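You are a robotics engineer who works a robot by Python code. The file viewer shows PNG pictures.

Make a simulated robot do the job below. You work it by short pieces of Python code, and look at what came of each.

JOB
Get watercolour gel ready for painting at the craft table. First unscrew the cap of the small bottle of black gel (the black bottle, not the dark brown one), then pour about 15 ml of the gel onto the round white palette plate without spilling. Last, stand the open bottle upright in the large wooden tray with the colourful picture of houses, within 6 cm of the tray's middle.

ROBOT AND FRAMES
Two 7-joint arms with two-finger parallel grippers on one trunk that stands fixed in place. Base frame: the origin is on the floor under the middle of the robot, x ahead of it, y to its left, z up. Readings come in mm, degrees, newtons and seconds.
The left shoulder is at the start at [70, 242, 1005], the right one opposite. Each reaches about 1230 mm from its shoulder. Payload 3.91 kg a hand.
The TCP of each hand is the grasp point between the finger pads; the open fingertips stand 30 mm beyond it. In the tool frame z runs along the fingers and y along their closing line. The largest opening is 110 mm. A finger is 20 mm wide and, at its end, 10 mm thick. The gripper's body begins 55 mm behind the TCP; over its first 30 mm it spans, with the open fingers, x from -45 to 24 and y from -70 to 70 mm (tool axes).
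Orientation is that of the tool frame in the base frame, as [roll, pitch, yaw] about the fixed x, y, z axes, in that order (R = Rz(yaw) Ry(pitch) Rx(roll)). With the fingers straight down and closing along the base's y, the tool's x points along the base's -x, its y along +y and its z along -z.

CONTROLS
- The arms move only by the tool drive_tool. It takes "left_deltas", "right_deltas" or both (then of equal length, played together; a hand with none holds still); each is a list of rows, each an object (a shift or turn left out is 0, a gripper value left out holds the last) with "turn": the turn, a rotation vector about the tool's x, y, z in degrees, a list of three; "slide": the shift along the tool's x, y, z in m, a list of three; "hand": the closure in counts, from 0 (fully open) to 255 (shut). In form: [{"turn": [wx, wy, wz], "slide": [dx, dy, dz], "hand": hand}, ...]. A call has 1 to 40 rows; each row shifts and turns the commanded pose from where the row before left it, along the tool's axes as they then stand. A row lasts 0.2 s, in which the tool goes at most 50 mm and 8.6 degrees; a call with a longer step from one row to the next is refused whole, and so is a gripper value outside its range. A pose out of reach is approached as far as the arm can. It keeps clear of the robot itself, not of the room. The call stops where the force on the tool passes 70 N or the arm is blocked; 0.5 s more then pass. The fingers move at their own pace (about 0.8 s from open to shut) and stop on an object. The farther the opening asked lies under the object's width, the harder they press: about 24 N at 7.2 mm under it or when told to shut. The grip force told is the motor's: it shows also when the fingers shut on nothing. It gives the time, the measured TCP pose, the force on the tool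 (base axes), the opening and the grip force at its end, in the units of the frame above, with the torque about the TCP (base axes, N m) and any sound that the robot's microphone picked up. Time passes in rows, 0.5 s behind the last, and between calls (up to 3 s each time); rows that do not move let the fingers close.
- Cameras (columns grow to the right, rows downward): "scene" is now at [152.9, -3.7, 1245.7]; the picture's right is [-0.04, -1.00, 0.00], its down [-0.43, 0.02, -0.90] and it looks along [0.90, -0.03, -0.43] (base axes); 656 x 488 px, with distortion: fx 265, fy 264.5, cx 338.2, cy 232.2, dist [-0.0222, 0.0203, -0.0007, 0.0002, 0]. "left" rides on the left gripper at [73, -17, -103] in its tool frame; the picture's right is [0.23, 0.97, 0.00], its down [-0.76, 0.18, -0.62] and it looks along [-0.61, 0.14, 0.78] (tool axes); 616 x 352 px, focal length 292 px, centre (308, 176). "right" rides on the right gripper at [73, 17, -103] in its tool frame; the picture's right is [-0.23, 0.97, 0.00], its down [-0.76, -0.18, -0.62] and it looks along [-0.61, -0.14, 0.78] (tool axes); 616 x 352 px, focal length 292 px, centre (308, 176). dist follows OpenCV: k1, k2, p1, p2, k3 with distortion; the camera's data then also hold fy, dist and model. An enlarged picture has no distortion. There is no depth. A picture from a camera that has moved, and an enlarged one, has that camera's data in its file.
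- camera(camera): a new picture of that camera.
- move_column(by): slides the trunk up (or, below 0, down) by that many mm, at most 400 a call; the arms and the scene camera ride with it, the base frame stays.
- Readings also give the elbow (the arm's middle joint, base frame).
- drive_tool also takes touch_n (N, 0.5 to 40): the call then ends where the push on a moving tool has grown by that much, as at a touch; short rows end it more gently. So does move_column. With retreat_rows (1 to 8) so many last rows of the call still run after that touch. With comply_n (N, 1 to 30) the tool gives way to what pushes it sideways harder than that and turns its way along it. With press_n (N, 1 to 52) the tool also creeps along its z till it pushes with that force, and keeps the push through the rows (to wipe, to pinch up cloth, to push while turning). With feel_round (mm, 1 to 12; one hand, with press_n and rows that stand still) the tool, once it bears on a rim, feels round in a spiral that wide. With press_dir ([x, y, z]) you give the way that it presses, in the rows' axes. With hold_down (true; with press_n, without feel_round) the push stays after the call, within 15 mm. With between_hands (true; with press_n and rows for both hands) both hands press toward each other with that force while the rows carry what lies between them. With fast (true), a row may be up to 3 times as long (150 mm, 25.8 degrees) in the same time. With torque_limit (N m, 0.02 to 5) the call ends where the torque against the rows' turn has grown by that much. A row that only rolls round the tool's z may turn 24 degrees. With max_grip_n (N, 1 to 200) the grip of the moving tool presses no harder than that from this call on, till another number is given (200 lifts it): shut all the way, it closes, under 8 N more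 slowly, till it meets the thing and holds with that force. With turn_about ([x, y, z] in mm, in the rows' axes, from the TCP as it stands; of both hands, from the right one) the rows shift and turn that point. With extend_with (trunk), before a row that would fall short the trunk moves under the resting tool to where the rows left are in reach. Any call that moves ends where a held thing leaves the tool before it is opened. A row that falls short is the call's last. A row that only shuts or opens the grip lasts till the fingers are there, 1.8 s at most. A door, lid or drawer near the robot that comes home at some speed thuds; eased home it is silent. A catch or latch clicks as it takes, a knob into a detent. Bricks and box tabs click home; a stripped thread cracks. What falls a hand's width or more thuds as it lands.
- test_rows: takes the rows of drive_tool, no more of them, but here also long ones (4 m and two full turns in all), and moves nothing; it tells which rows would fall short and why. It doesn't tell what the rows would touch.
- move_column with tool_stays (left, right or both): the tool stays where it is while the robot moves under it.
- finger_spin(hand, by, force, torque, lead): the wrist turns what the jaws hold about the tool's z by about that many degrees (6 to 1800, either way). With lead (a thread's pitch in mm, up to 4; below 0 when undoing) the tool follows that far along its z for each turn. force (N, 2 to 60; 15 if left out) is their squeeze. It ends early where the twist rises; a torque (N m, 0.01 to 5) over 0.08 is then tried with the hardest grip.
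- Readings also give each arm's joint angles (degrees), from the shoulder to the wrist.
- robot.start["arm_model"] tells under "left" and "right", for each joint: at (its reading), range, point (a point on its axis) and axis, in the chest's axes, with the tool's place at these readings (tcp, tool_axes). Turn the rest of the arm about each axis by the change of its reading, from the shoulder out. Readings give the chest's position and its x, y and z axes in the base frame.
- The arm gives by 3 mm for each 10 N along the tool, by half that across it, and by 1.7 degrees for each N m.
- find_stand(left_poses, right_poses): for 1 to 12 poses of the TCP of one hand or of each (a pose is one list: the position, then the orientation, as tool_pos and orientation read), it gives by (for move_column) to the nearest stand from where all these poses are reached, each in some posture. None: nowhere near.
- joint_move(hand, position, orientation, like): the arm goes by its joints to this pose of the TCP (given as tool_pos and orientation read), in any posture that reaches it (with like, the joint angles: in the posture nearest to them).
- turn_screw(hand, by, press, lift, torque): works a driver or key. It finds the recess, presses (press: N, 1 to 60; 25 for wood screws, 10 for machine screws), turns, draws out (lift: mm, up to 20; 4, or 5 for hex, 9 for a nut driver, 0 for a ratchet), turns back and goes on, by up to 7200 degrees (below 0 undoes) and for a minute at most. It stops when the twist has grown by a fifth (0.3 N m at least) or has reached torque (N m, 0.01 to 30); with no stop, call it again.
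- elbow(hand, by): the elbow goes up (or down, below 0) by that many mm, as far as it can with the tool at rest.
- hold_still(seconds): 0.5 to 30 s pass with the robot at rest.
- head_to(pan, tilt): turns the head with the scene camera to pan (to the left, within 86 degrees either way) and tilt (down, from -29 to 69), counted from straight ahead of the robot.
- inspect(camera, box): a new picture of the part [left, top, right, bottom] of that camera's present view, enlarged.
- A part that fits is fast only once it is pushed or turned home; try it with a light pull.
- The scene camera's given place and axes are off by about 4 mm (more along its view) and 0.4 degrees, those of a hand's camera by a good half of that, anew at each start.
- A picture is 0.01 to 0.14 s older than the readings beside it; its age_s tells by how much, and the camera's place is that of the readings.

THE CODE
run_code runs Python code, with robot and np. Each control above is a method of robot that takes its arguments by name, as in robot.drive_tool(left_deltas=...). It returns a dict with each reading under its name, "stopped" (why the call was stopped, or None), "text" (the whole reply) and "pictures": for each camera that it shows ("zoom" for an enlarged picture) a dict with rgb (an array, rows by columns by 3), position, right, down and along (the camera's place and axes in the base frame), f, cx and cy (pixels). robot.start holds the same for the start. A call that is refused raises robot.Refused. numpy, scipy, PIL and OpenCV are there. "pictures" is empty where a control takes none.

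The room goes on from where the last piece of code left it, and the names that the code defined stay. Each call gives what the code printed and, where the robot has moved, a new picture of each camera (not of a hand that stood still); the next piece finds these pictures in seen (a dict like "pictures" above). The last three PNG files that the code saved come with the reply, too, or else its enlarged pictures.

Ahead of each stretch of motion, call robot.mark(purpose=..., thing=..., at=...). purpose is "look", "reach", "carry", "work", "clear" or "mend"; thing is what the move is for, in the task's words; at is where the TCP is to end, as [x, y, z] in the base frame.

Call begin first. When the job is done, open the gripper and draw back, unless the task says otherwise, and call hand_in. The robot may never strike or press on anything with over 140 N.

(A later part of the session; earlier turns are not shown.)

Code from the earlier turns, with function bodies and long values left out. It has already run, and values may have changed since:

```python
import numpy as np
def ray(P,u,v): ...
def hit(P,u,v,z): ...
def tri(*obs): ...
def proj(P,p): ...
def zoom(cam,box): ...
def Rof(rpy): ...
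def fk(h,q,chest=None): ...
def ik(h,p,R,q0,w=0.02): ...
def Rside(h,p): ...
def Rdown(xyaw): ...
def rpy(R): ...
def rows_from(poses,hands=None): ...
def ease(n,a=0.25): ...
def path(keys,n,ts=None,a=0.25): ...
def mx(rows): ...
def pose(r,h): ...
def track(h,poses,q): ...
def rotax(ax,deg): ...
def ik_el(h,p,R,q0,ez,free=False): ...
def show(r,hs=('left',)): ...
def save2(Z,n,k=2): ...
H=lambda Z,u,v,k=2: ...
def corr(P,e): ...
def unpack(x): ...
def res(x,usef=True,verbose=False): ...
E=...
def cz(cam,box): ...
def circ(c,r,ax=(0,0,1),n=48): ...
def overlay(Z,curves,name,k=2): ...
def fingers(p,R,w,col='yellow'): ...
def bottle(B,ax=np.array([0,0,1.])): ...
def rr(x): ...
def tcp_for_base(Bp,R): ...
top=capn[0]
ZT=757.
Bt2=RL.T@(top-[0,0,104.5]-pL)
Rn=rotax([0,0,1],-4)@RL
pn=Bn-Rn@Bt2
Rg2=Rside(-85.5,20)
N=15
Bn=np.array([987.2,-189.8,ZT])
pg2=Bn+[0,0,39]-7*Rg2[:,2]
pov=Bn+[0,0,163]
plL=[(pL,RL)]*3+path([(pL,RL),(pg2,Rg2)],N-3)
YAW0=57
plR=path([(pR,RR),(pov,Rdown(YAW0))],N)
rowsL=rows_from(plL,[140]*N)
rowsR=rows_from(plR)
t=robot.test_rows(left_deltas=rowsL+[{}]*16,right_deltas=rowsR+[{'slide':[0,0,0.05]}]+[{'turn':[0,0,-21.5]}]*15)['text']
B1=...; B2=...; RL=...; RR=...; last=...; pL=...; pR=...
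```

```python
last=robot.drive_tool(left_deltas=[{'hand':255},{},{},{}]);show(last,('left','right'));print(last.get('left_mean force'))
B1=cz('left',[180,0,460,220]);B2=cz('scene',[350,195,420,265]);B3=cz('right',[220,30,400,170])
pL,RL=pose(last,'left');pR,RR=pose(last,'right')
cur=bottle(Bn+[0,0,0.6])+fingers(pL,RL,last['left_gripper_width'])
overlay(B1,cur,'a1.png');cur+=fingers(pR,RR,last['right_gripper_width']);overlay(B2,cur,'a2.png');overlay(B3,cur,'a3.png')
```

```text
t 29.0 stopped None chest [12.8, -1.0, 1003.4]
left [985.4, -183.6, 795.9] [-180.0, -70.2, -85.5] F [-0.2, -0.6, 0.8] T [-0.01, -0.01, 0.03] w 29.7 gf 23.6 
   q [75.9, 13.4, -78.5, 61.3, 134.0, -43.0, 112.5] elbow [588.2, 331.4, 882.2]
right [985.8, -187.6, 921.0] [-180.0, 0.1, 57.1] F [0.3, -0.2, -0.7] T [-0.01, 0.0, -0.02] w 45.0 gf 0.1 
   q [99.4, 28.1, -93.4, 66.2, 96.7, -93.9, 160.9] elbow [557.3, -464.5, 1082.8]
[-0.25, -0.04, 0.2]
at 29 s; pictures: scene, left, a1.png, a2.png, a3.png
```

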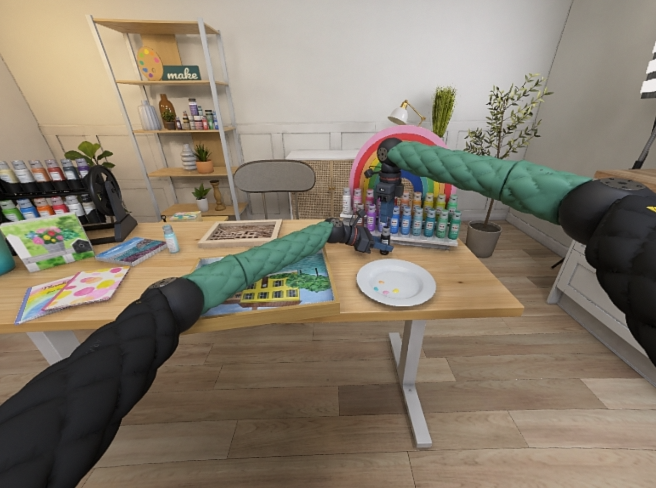

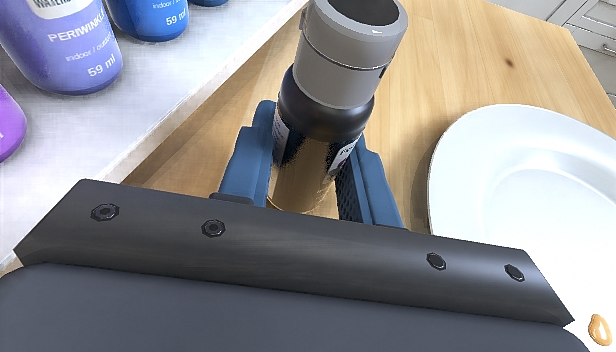

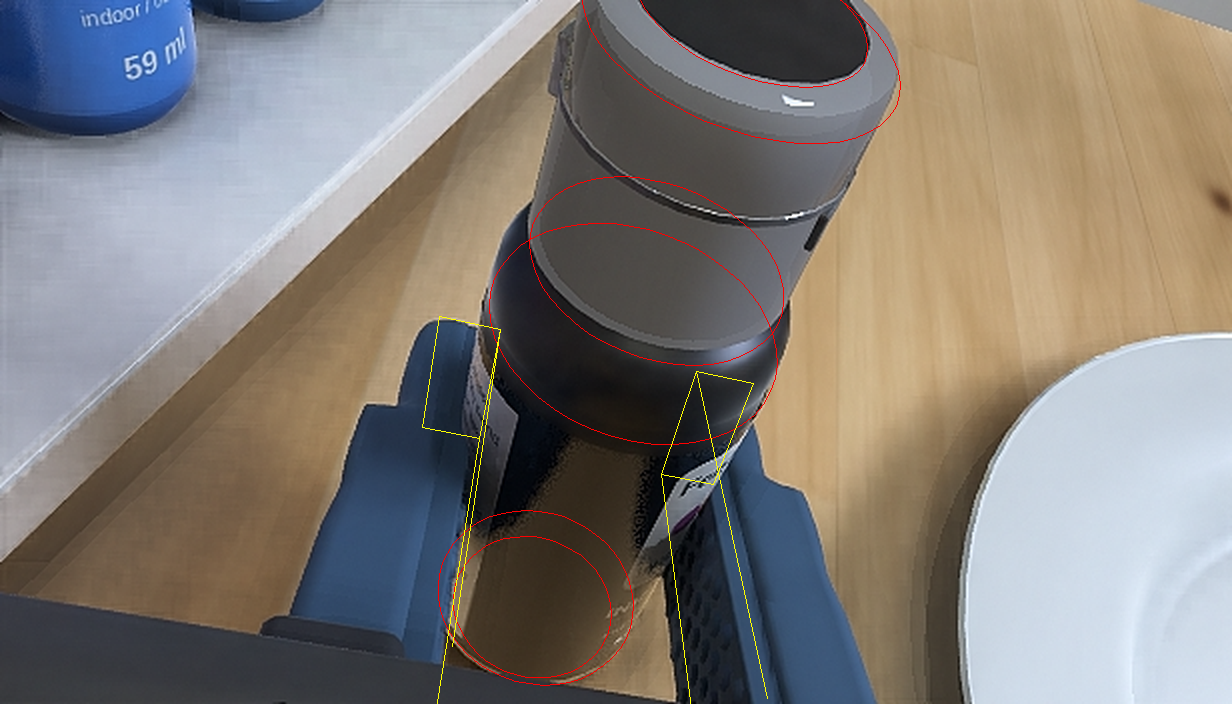

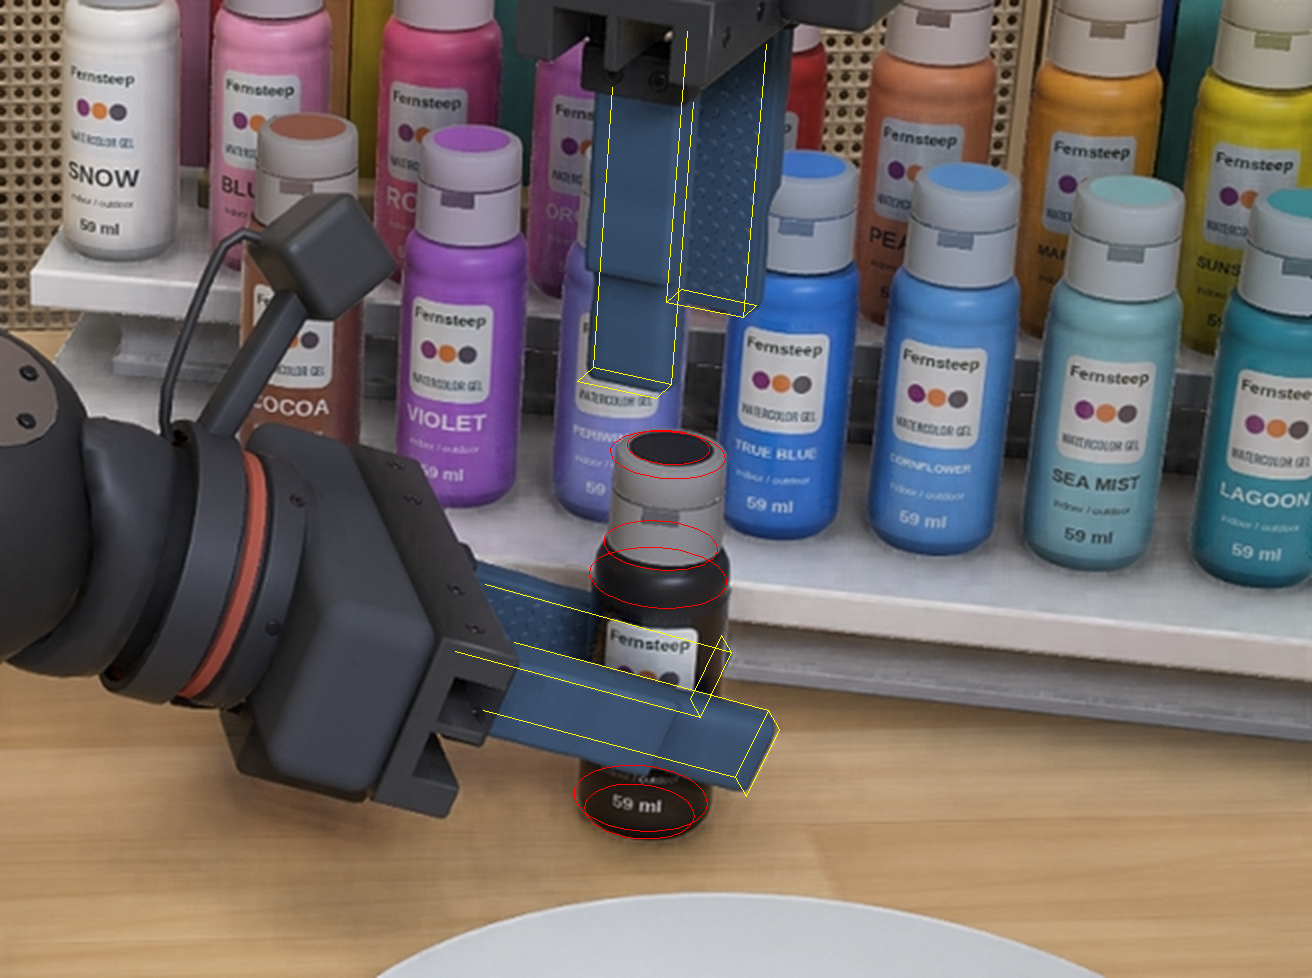

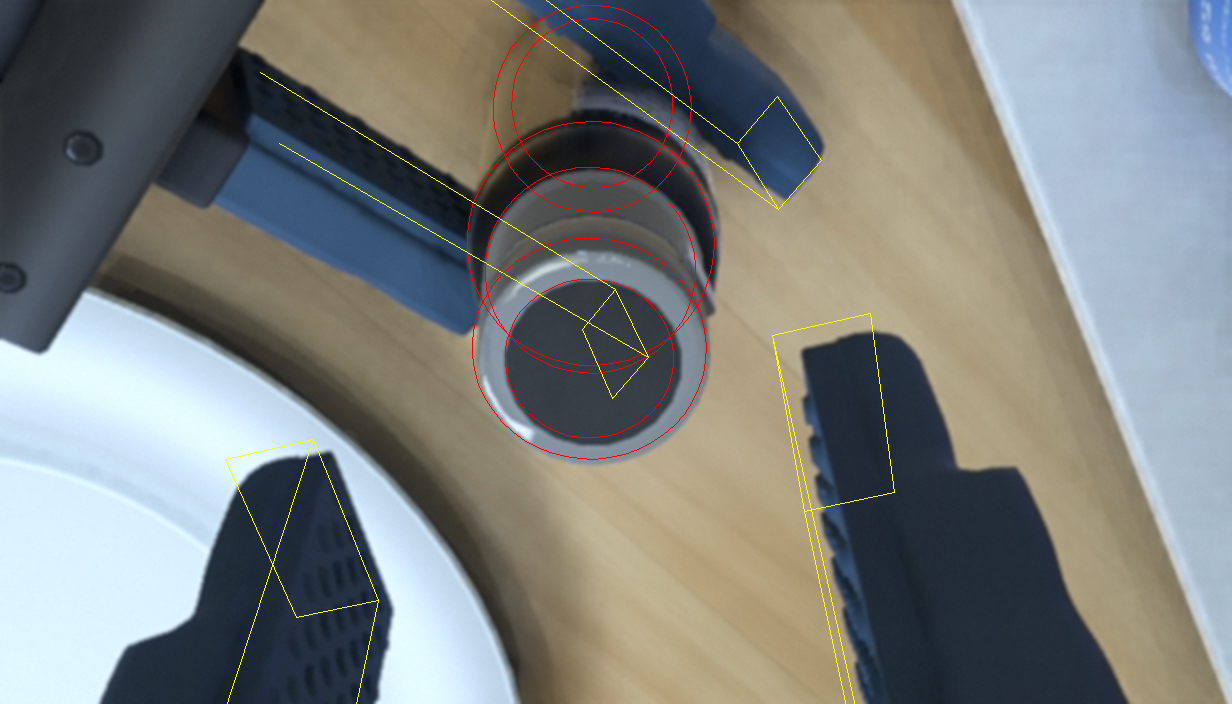

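```python
pR,RR=pose(last,'right')
pc=np.array([987.2,-190.0,ZT+0.5+83.5+30]);Rc=Rdown(YAW0)
rows=rows_from(path([(pR,RR),(pc+[0,0,25],Rc),(pc,Rc)],6))
robot.mark(purpose='reach',thing='cap of the black gel bottle',at=[float(v) for v in pc])
last=robot.drive_tool(right_deltas=rows);show(last,('left','right'))
B1=cz('left',[180,0,460,220]);B2=cz('scene',[350,195,420,265]);B3=cz('right',[220,60,400,200])
pL,RL=pose(last,'left');pR,RR=pose(last,'right')
cur=bottle(Bn+[0,0,0.6])+fingers(pR,RR,last['right_gripper_width'])
overlay(B1,cur,'a1.png');overlay(B2,cur,'a2.png');overlay(B3,cur,'a3.png')
```

```text
t 30.8 stopped None chest [11.9, -1.4, 1003.9]
left [986.7, -182.9, 796.5] [179.9, -70.1, -85.3] F [0.5, 0.2, 0.6] T [0.03, -0.03, 0.01] w 29.7 gf 23.6 
   q [75.8, 13.4, -78.5, 61.2, 133.9, -43.0, 112.4] elbow [588.4, 333.5, 885.1]
right [988.0, -191.5, 869.8] [-180.0, 0.1, 57.1] F [0.3, -0.3, -0.1] T [0.0, 0.05, 0.0] w 45.0 gf 0.2 
   q [96.6, 28.6, -94.3, 66.9, 95.3, -90.8, 161.0] elbow [560.2, -468.6, 1058.1]
at 31 s; pictures: scene, right, a1.png, a2.png, a3.png
```

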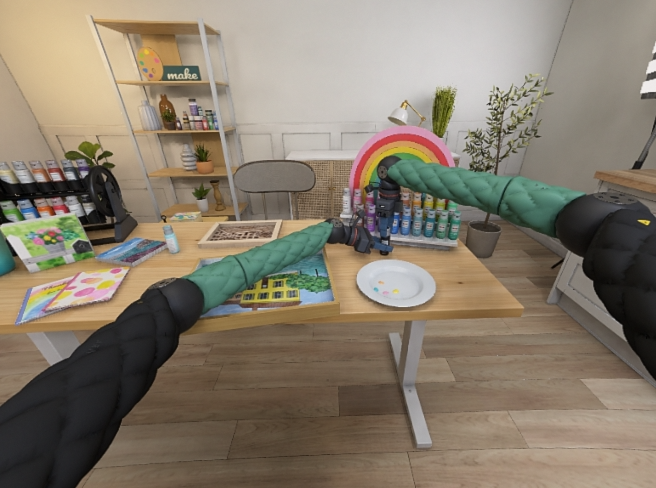

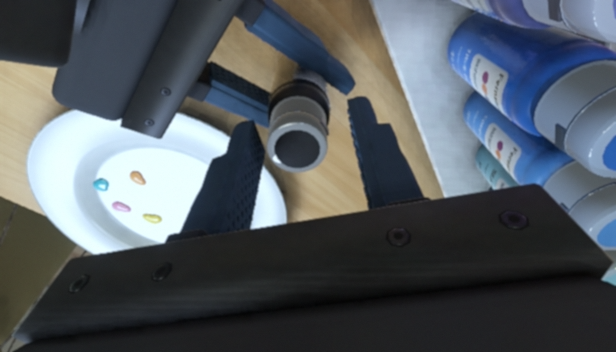

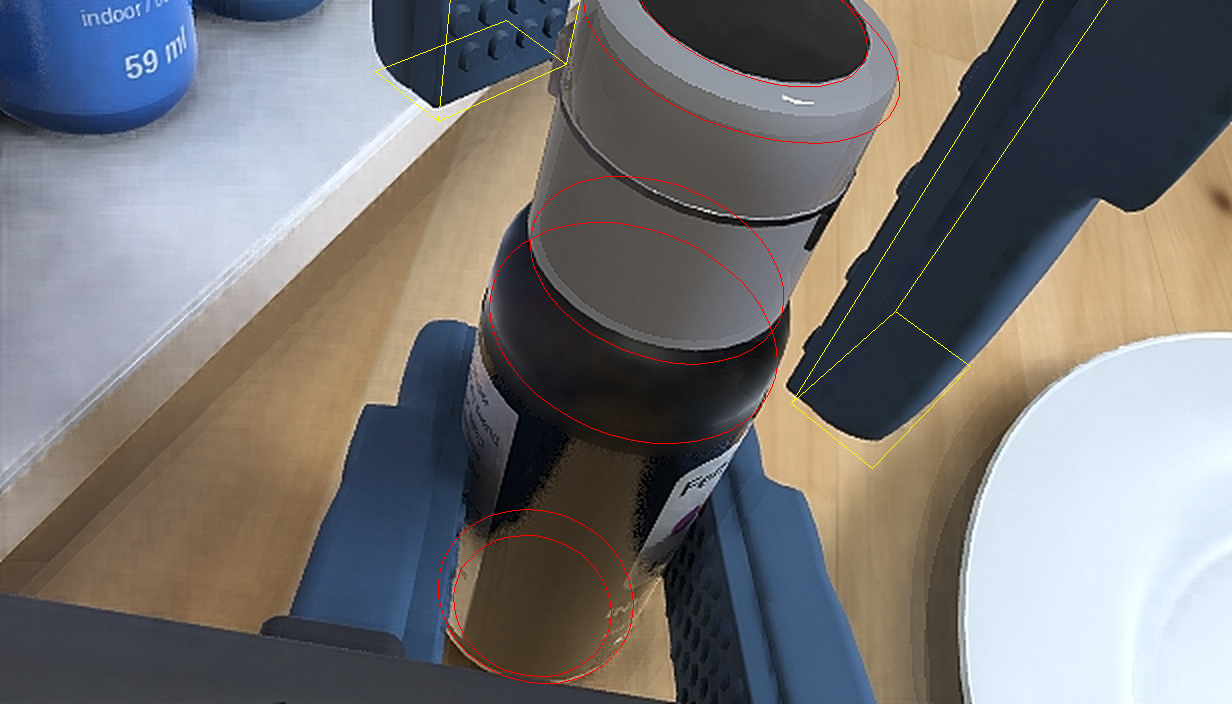

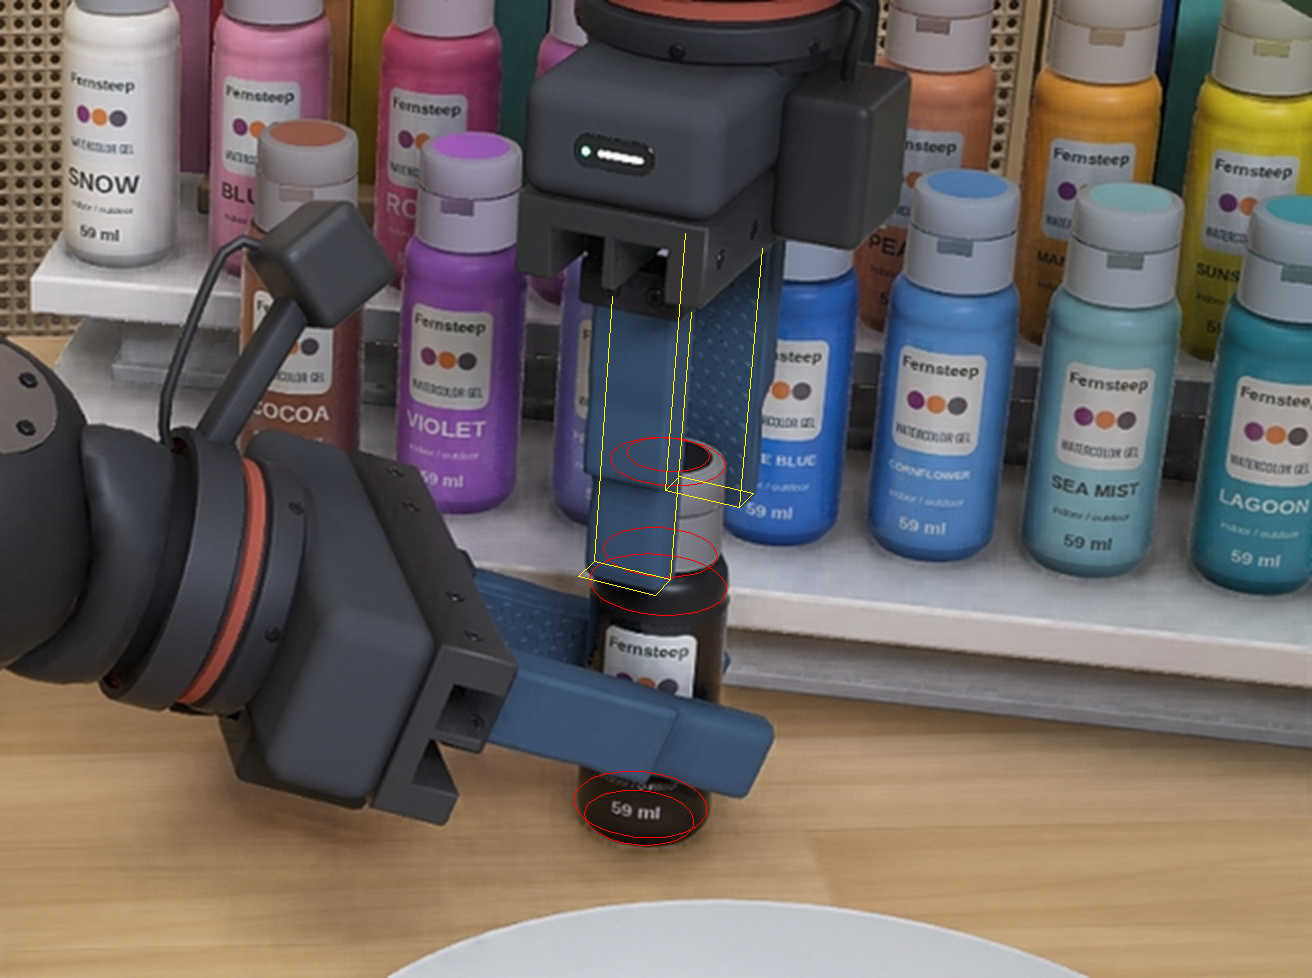

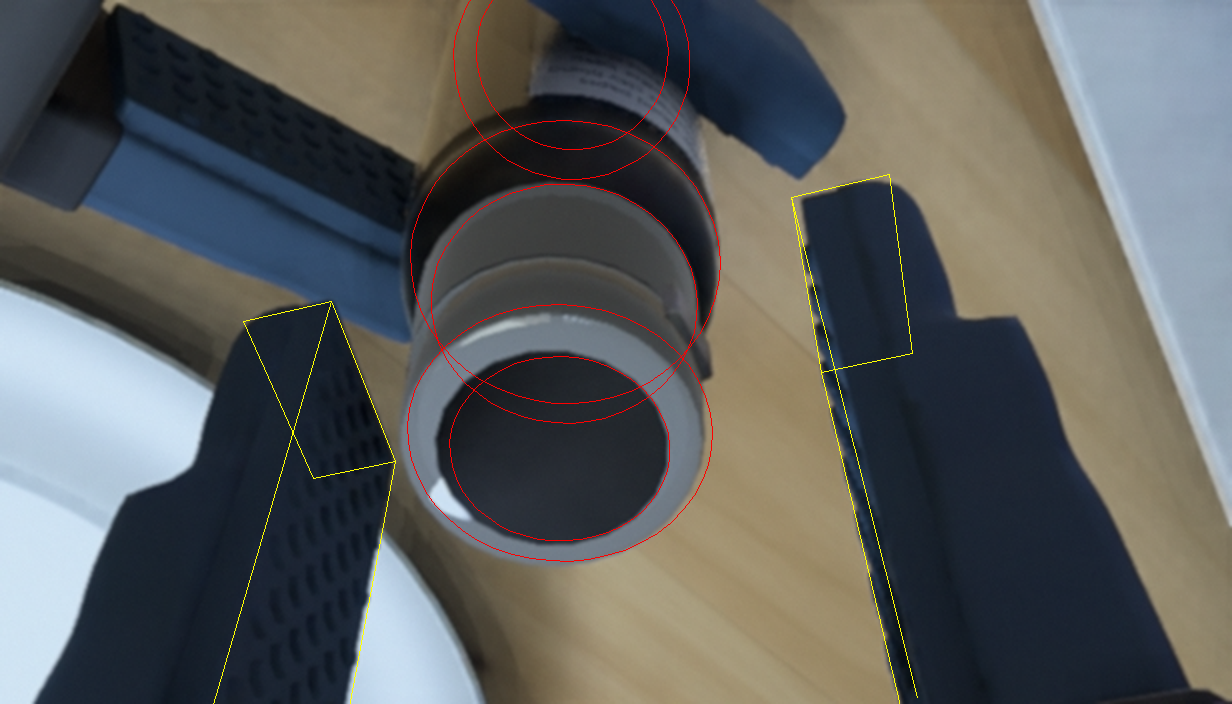

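```python
def camT(P): 
    C=np.c_[P['right'],P['down'],P['along']];U,_,Vt=np.linalg.svd(C);return np.array(P['position'],float),U@Vt
# camera-in-tool from same-reply readings and pictures
r=robot.camera(camera='right');print(r.keys())
for h,P,rd in (('right',robot.start['pictures']['right'],robot.start),('left',robot.start['pictures']['left'],robot.start)):
    c,C=camT(P);p,R=pose(rd,h);print(h,R.T@(c-p),(R.T@C).round(3).T)
CT={}
for h in ('left','right'):
    c,C=camT(robot.start['pictures'][h]);p,R=pose(robot.start,h);CT[h]=(R.T@(c-p),R.T@C)
def tool_from_cam(h,P):
    c,C=camT(P);R=C@CT[h][1].T;return c-R@CT[h][0],R
Zr=zoom('right',[220,60,400,200]);pt_,Rt_=tool_from_cam('right',Zr);print(pt_,rpy(Rt_))
c=hit(*H(corr(Zr,E['R']),552,447),861.7);print('cap',c,'in tool',Rt_.T@(c-pt_))
Zl=zoom('left',[220,60,400,200]);print(tool_from_cam('left',Zl)[0],rpy(tool_from_cam('left',Zl)[1]))
```

```text
dict_keys(['stopped', 'text', 'taken', 'pictures'])
right [  73.37773747   15.8        -101.77208676] [[-0.226  0.974 -0.001]
 [-0.761 -0.177 -0.624]
 [-0.608 -0.14   0.781]]
left [  72.37930979  -17.         -102.67383072] [[ 0.227  0.974  0.001]
 [-0.762  0.178 -0.622]
 [-0.606  0.141  0.783]]
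[ 989.37143343 -193.16226833  870.70139932] [np.float64(179.9935054538798), np.float64(0.05873654988509206), np.float64(57.03665576280554)]
cap [ 987.25344442 -188.77188839  861.7       ] in tool [ 2.54043504 -4.16686881  8.99832747]
[ 985.84708785 -181.68170503  797.37348828] [np.float64(179.82700643914964), np.float64(-70.06915931307984), np.float64(-85.28788950491281)]
at 31 s; pictures: 065_zoom.png, 066_zoom.png
```

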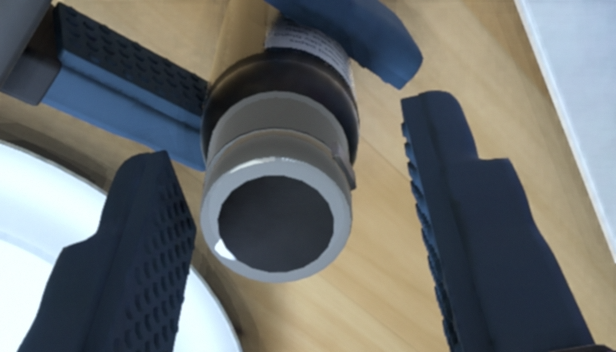

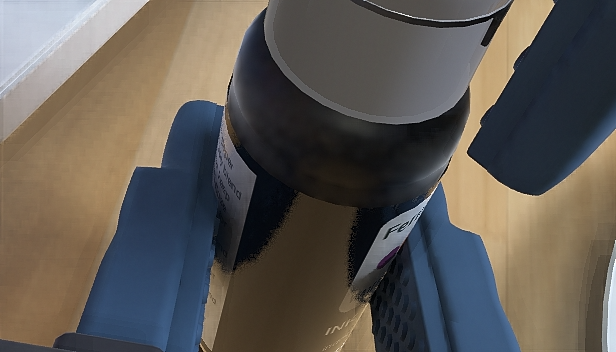

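```python
last=robot.drive_tool(right_deltas=[{'slide':[0.001,-0.0026,0]},{},{'hand':255},{},{},{}]);show(last,('left','right'));print(last.get('left_mean force'),last.get('right_mean force'))
print([l for l in last['text'].split('\n') if 'allow' in l])
B1=cz('left',[180,0,460,220]);B3=cz('right',[220,60,400,200])
save2(B1,'a1.png');save2(B3,'a3.png')
```

```text
t 32.5 stopped None chest [11.9, -1.4, 1003.9]
left [986.4, -183.2, 796.6] [-179.3, -70.2, -86.0] F [-2.0, -0.7, 1.0] T [0.0, -0.14, 0.01] w 29.7 gf 23.6 
   q [75.8, 13.4, -78.5, 61.3, 133.8, -42.9, 112.4] elbow [588.4, 333.5, 885.1]
right [985.1, -188.9, 871.9] [179.8, -0.2, 57.2] F [0.7, 1.3, 0.5] T [0.0, 0.06, 0.0] w 27.0 gf 23.4 
   q [96.6, 28.8, -94.2, 67.6, 95.1, -90.6, 161.5] elbow [560.1, -468.4, 1060.4]
[-1.13, -0.23, 0.78] [1.02, 0.27, -0.09]
["right joints allow a turn about the tool's z of: [10.0, -330.0]"]
at 33 s; pictures: scene, right, a1.png, a3.png
```

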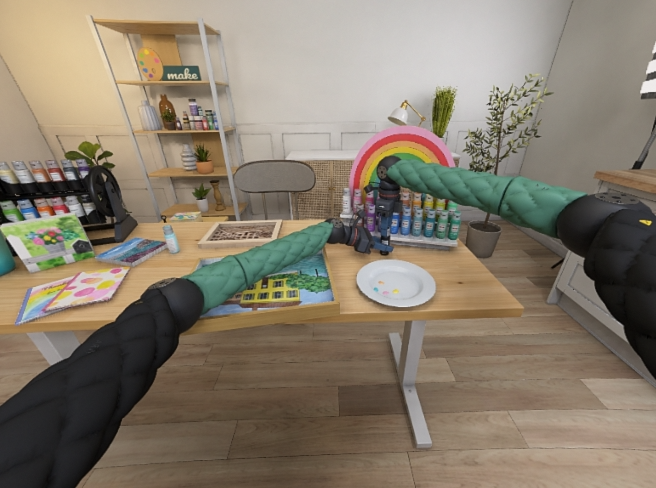

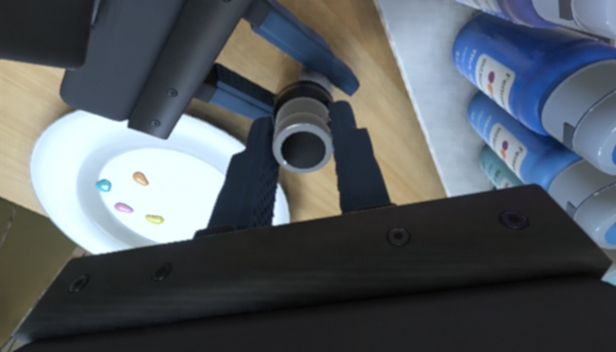

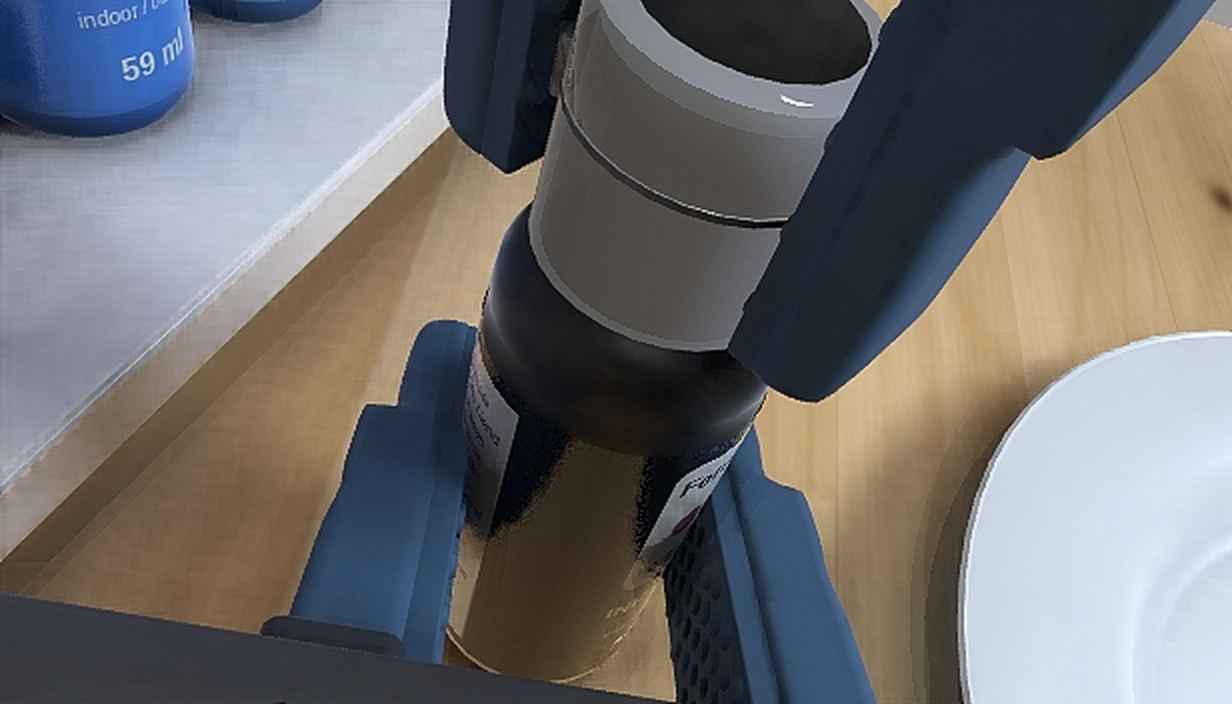

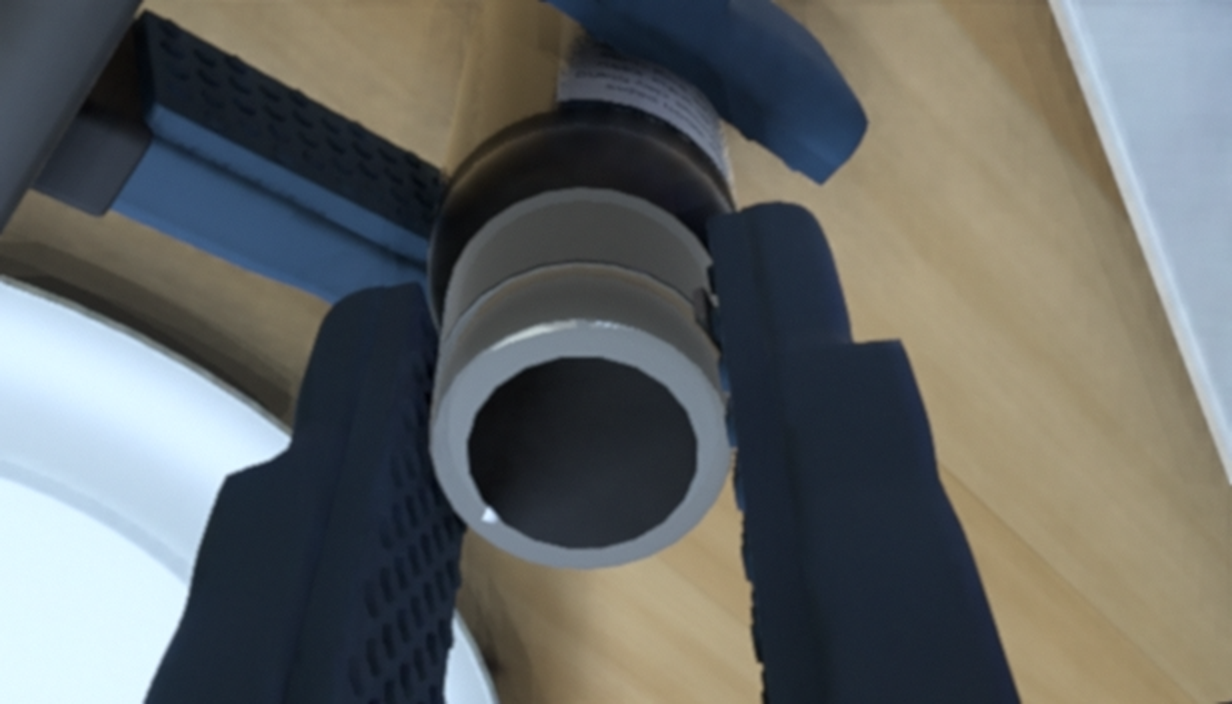

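```python
robot.mark(purpose='work',thing='cap of the black gel bottle',at=[987.,-190.,873.])
lead=2.7
def unscrew_rows(degs): return [{'turn':[0,0,-float(a)],'slide':[0,0,-lead*a/360/1000]} for a in degs]
last=robot.drive_tool(right_deltas=unscrew_rows([4,8,12,12,12,12]),torque_limit=1.2);show(last,('left','right'))
print([l for l in last['text'].split('\n') if 'allow' in l or 'sound' in l])
B1=cz('left',[180,0,460,220]);B2=cz('scene',[350,195,420,265])
save2(B1,'a1.png');save2(B2,'a2.png')
```

```text
t 34.1 stopped None chest [11.9, -1.4, 1003.9]
left [986.8, -182.9, 796.6] [-179.6, -70.1, -85.8] F [-0.6, 0.5, 1.5] T [0.09, -0.08, 0.03] w 29.7 gf 24.8 
   q [76.3, 13.5, -79.4, 61.2, 135.0, -42.5, 111.9] elbow [590.1, 334.3, 887.1]
right [986.6, -189.2, 871.6] [179.8, 0.0, 116.9] F [0.1, 0.0, 0.4] T [-0.08, -0.01, -0.06] w 27.0 gf 24.0 
   q [96.5, 28.8, -93.9, 67.5, 95.0, -90.8, 101.6] elbow [557.9, -473.2, 1057.1]
["right joints allow a turn about the tool's z of: [70.0, -270.0]"]
at 34 s; pictures: scene, right, a1.png, a2.png
```

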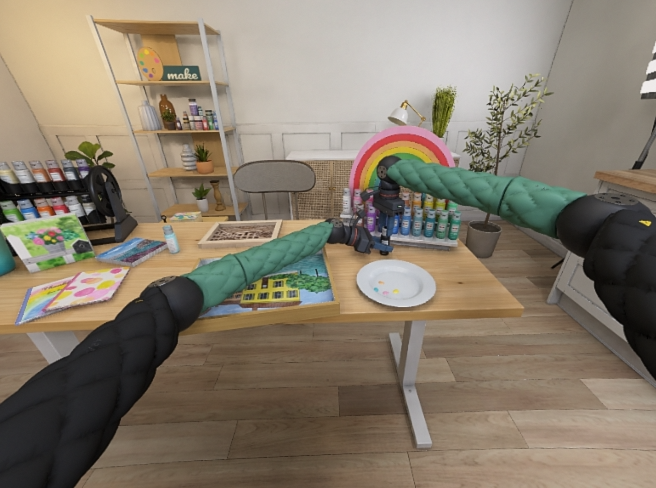

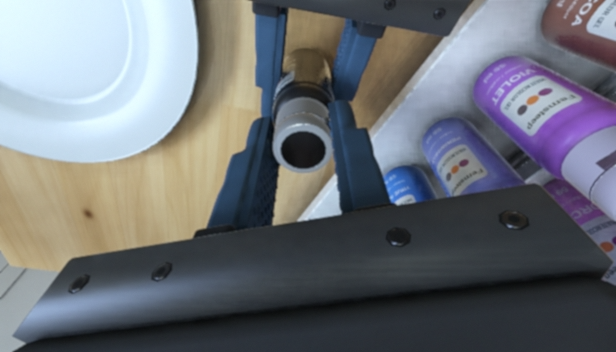

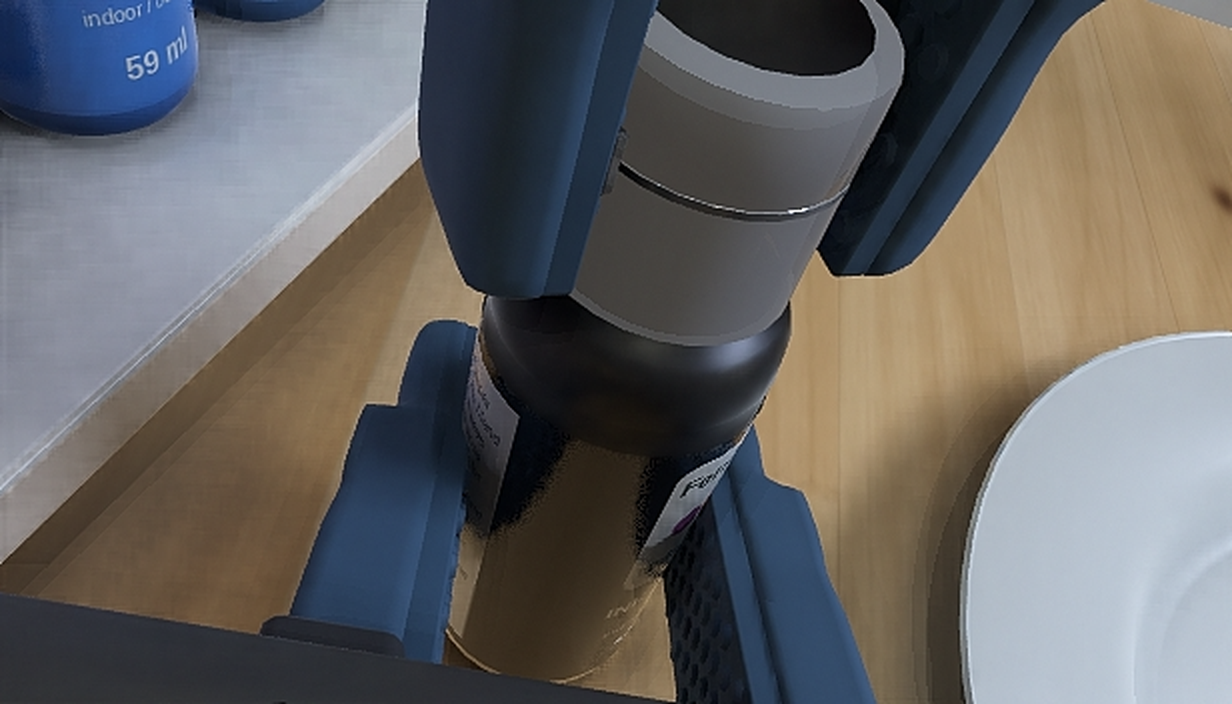

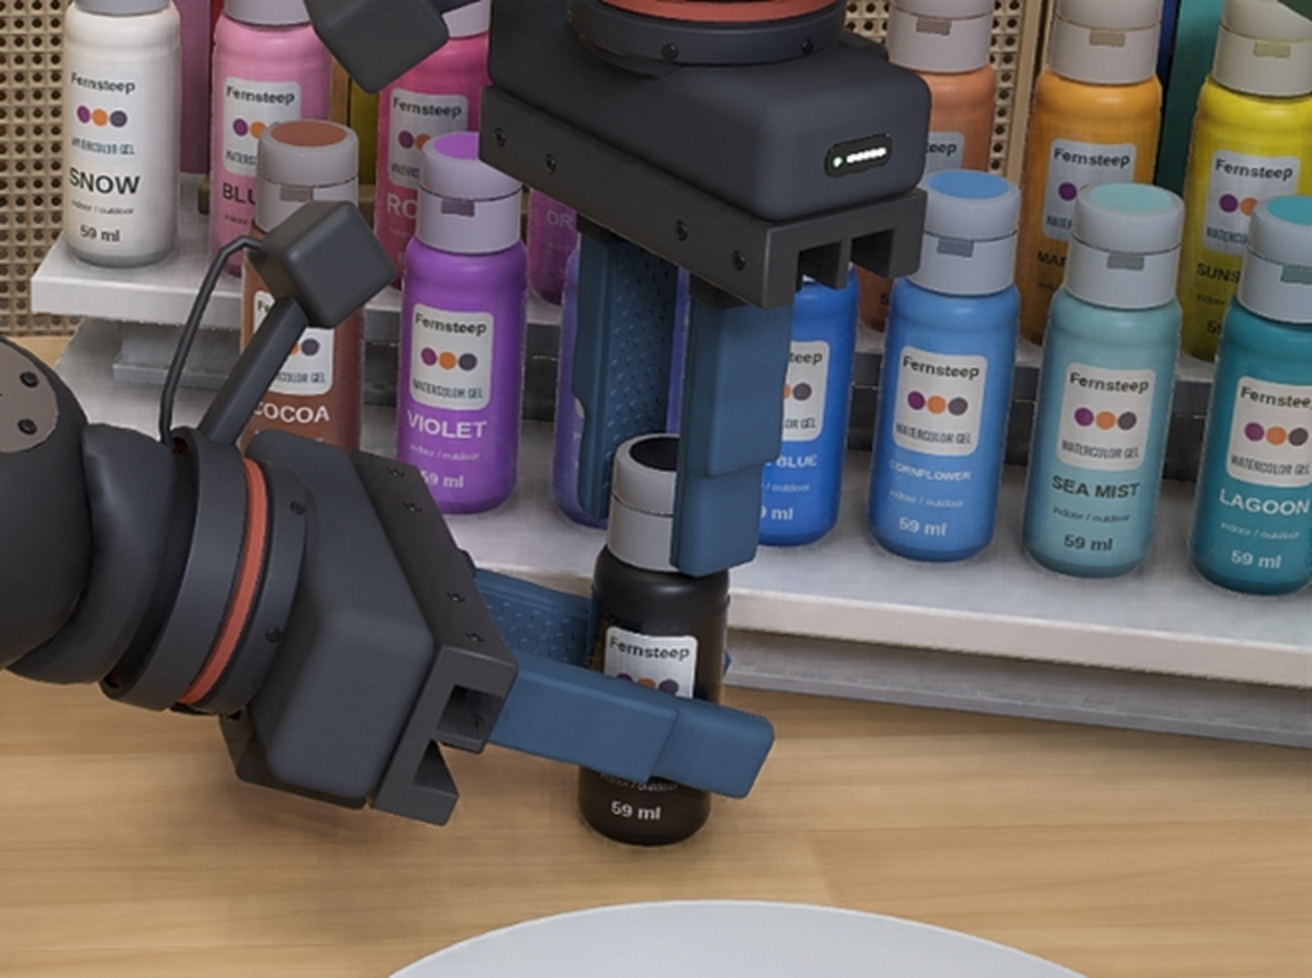

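```python
last=robot.drive_tool(right_deltas=unscrew_rows([14]+[22]*11+[10]),torque_limit=1.0);show(last,('left','right'))
print([l for l in last['text'].split('\n') if 'allow' in l or 'sound' in l])
B1=cz('left',[180,0,460,220]);B2=cz('scene',[350,195,420,265])
save2(B1,'a1.png');save2(B2,'a2.png')
```

```text
t 37.3 stopped None chest [12.2, -1.4, 1004.2]
left [986.8, -183.3, 796.5] [-179.9, -70.1, -85.5] F [-1.2, 1.5, 0.7] T [-0.02, 0.03, -0.02] w 29.7 gf 24.8 
   q [76.3, 13.5, -79.3, 61.2, 135.1, -42.7, 112.0] elbow [589.5, 334.7, 886.0]
right [985.6, -189.0, 874.6] [179.9, 0.0, 23.2] F [0.7, -0.7, 0.4] T [0.01, -0.03, -0.03] w 27.0 gf 23.7 
   q [94.4, 28.7, -89.5, 67.4, 91.9, -93.4, -164.5] elbow [560.8, -471.1, 1042.4]
["right joints allow a turn about the tool's z of: [340.0, 0.0]"]
at 37 s; pictures: scene, right, a1.png, a2.png
```

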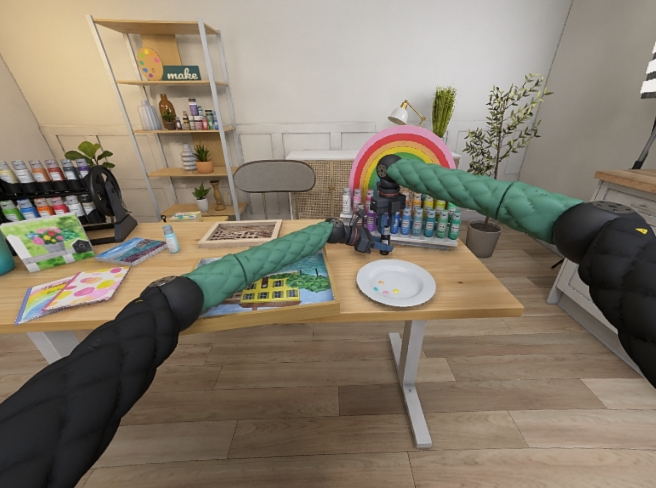

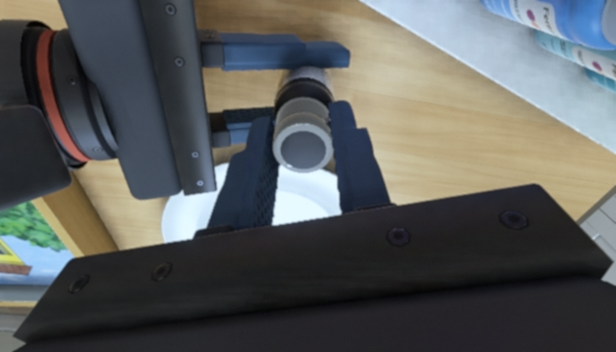

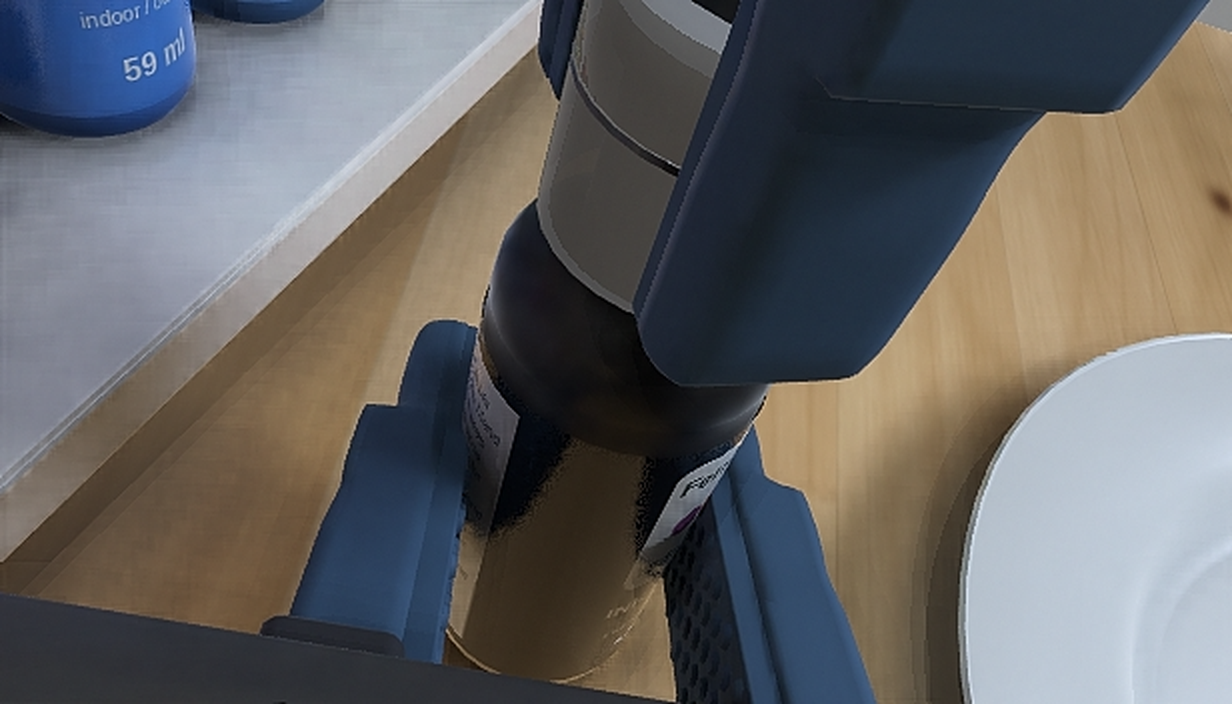

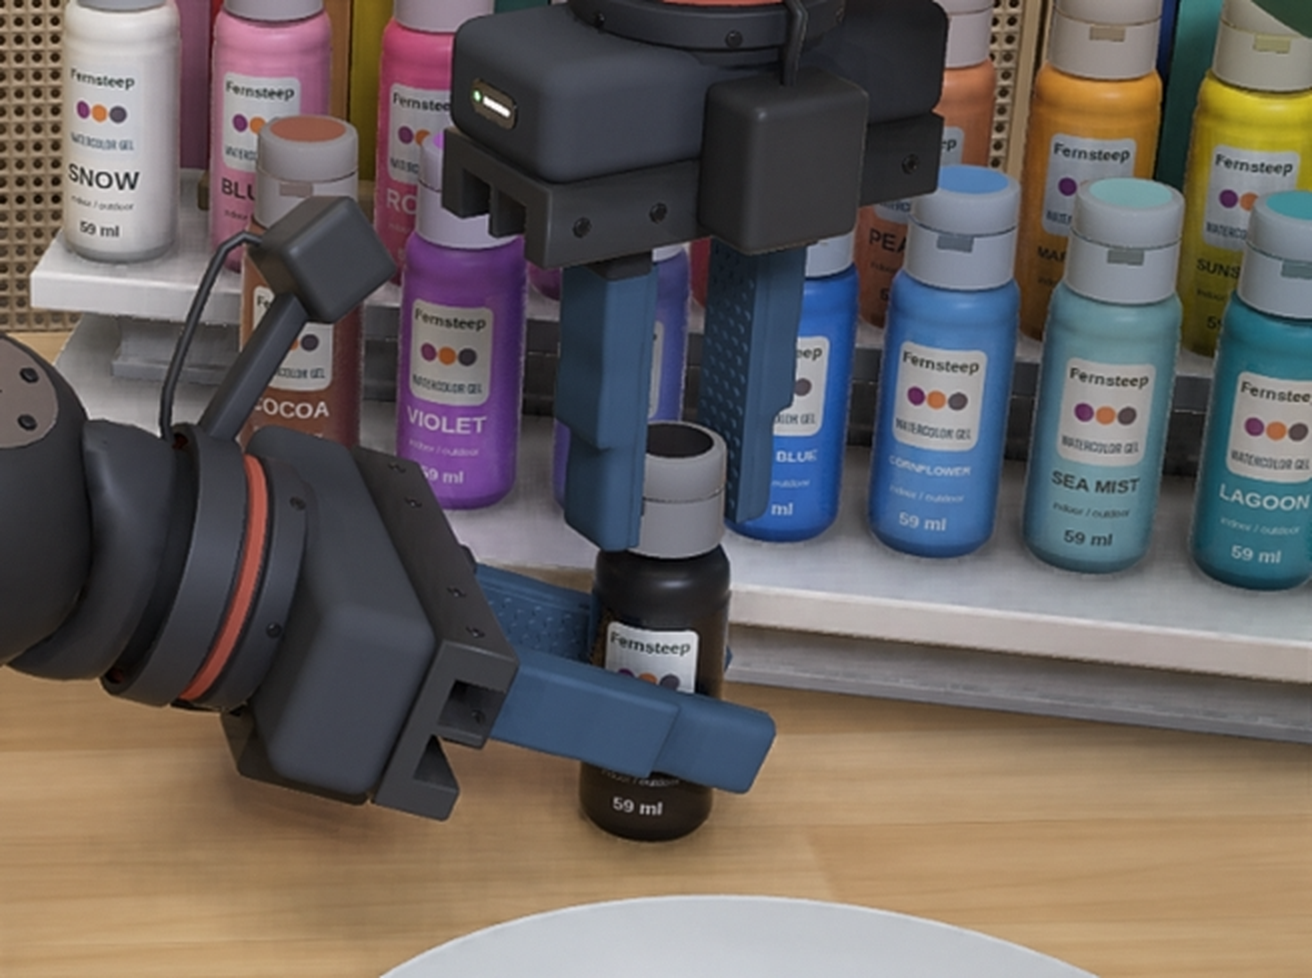

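```python
last=robot.drive_tool(right_deltas=[{'slide':[0,0,-0.001]}]*4+[{'slide':[0,0,-0.002]}]*2+[{'slide':[0,0,-0.004]}]*4,touch_n=3);show(last,('left','right'))
print([l for l in last['text'].split('\n') if 'allow' in l or 'sound' in l])
B1=cz('left',[180,0,460,220]);B2=cz('scene',[350,195,420,265])
save2(B1,'a1.png');save2(B2,'a2.png')
```

```text
t 39.8 stopped None chest [12.2, -1.4, 1004.3]
left [986.6, -183.9, 797.9] [179.9, -70.1, -85.3] F [-0.2, 0.4, 1.1] T [0.01, -0.03, -0.03] w 29.7 gf 23.4 
   q [76.4, 13.4, -79.4, 61.1, 135.1, -42.7, 112.0] elbow [588.8, 330.8, 882.2]
right [987.0, -190.0, 897.6] [-180.0, 0.0, 23.0] F [-0.7, -0.5, 0.5] T [0.0, -0.04, 0.02] w 27.0 gf 24.1 
   q [95.4, 28.5, -88.6, 66.8, 92.2, -95.0, -164.6] elbow [560.5, -466.6, 1049.9]
["right joints allow a turn about the tool's z of: [340.0, 0.0]"]
at 40 s; pictures: scene, right, a1.png, a2.png
```

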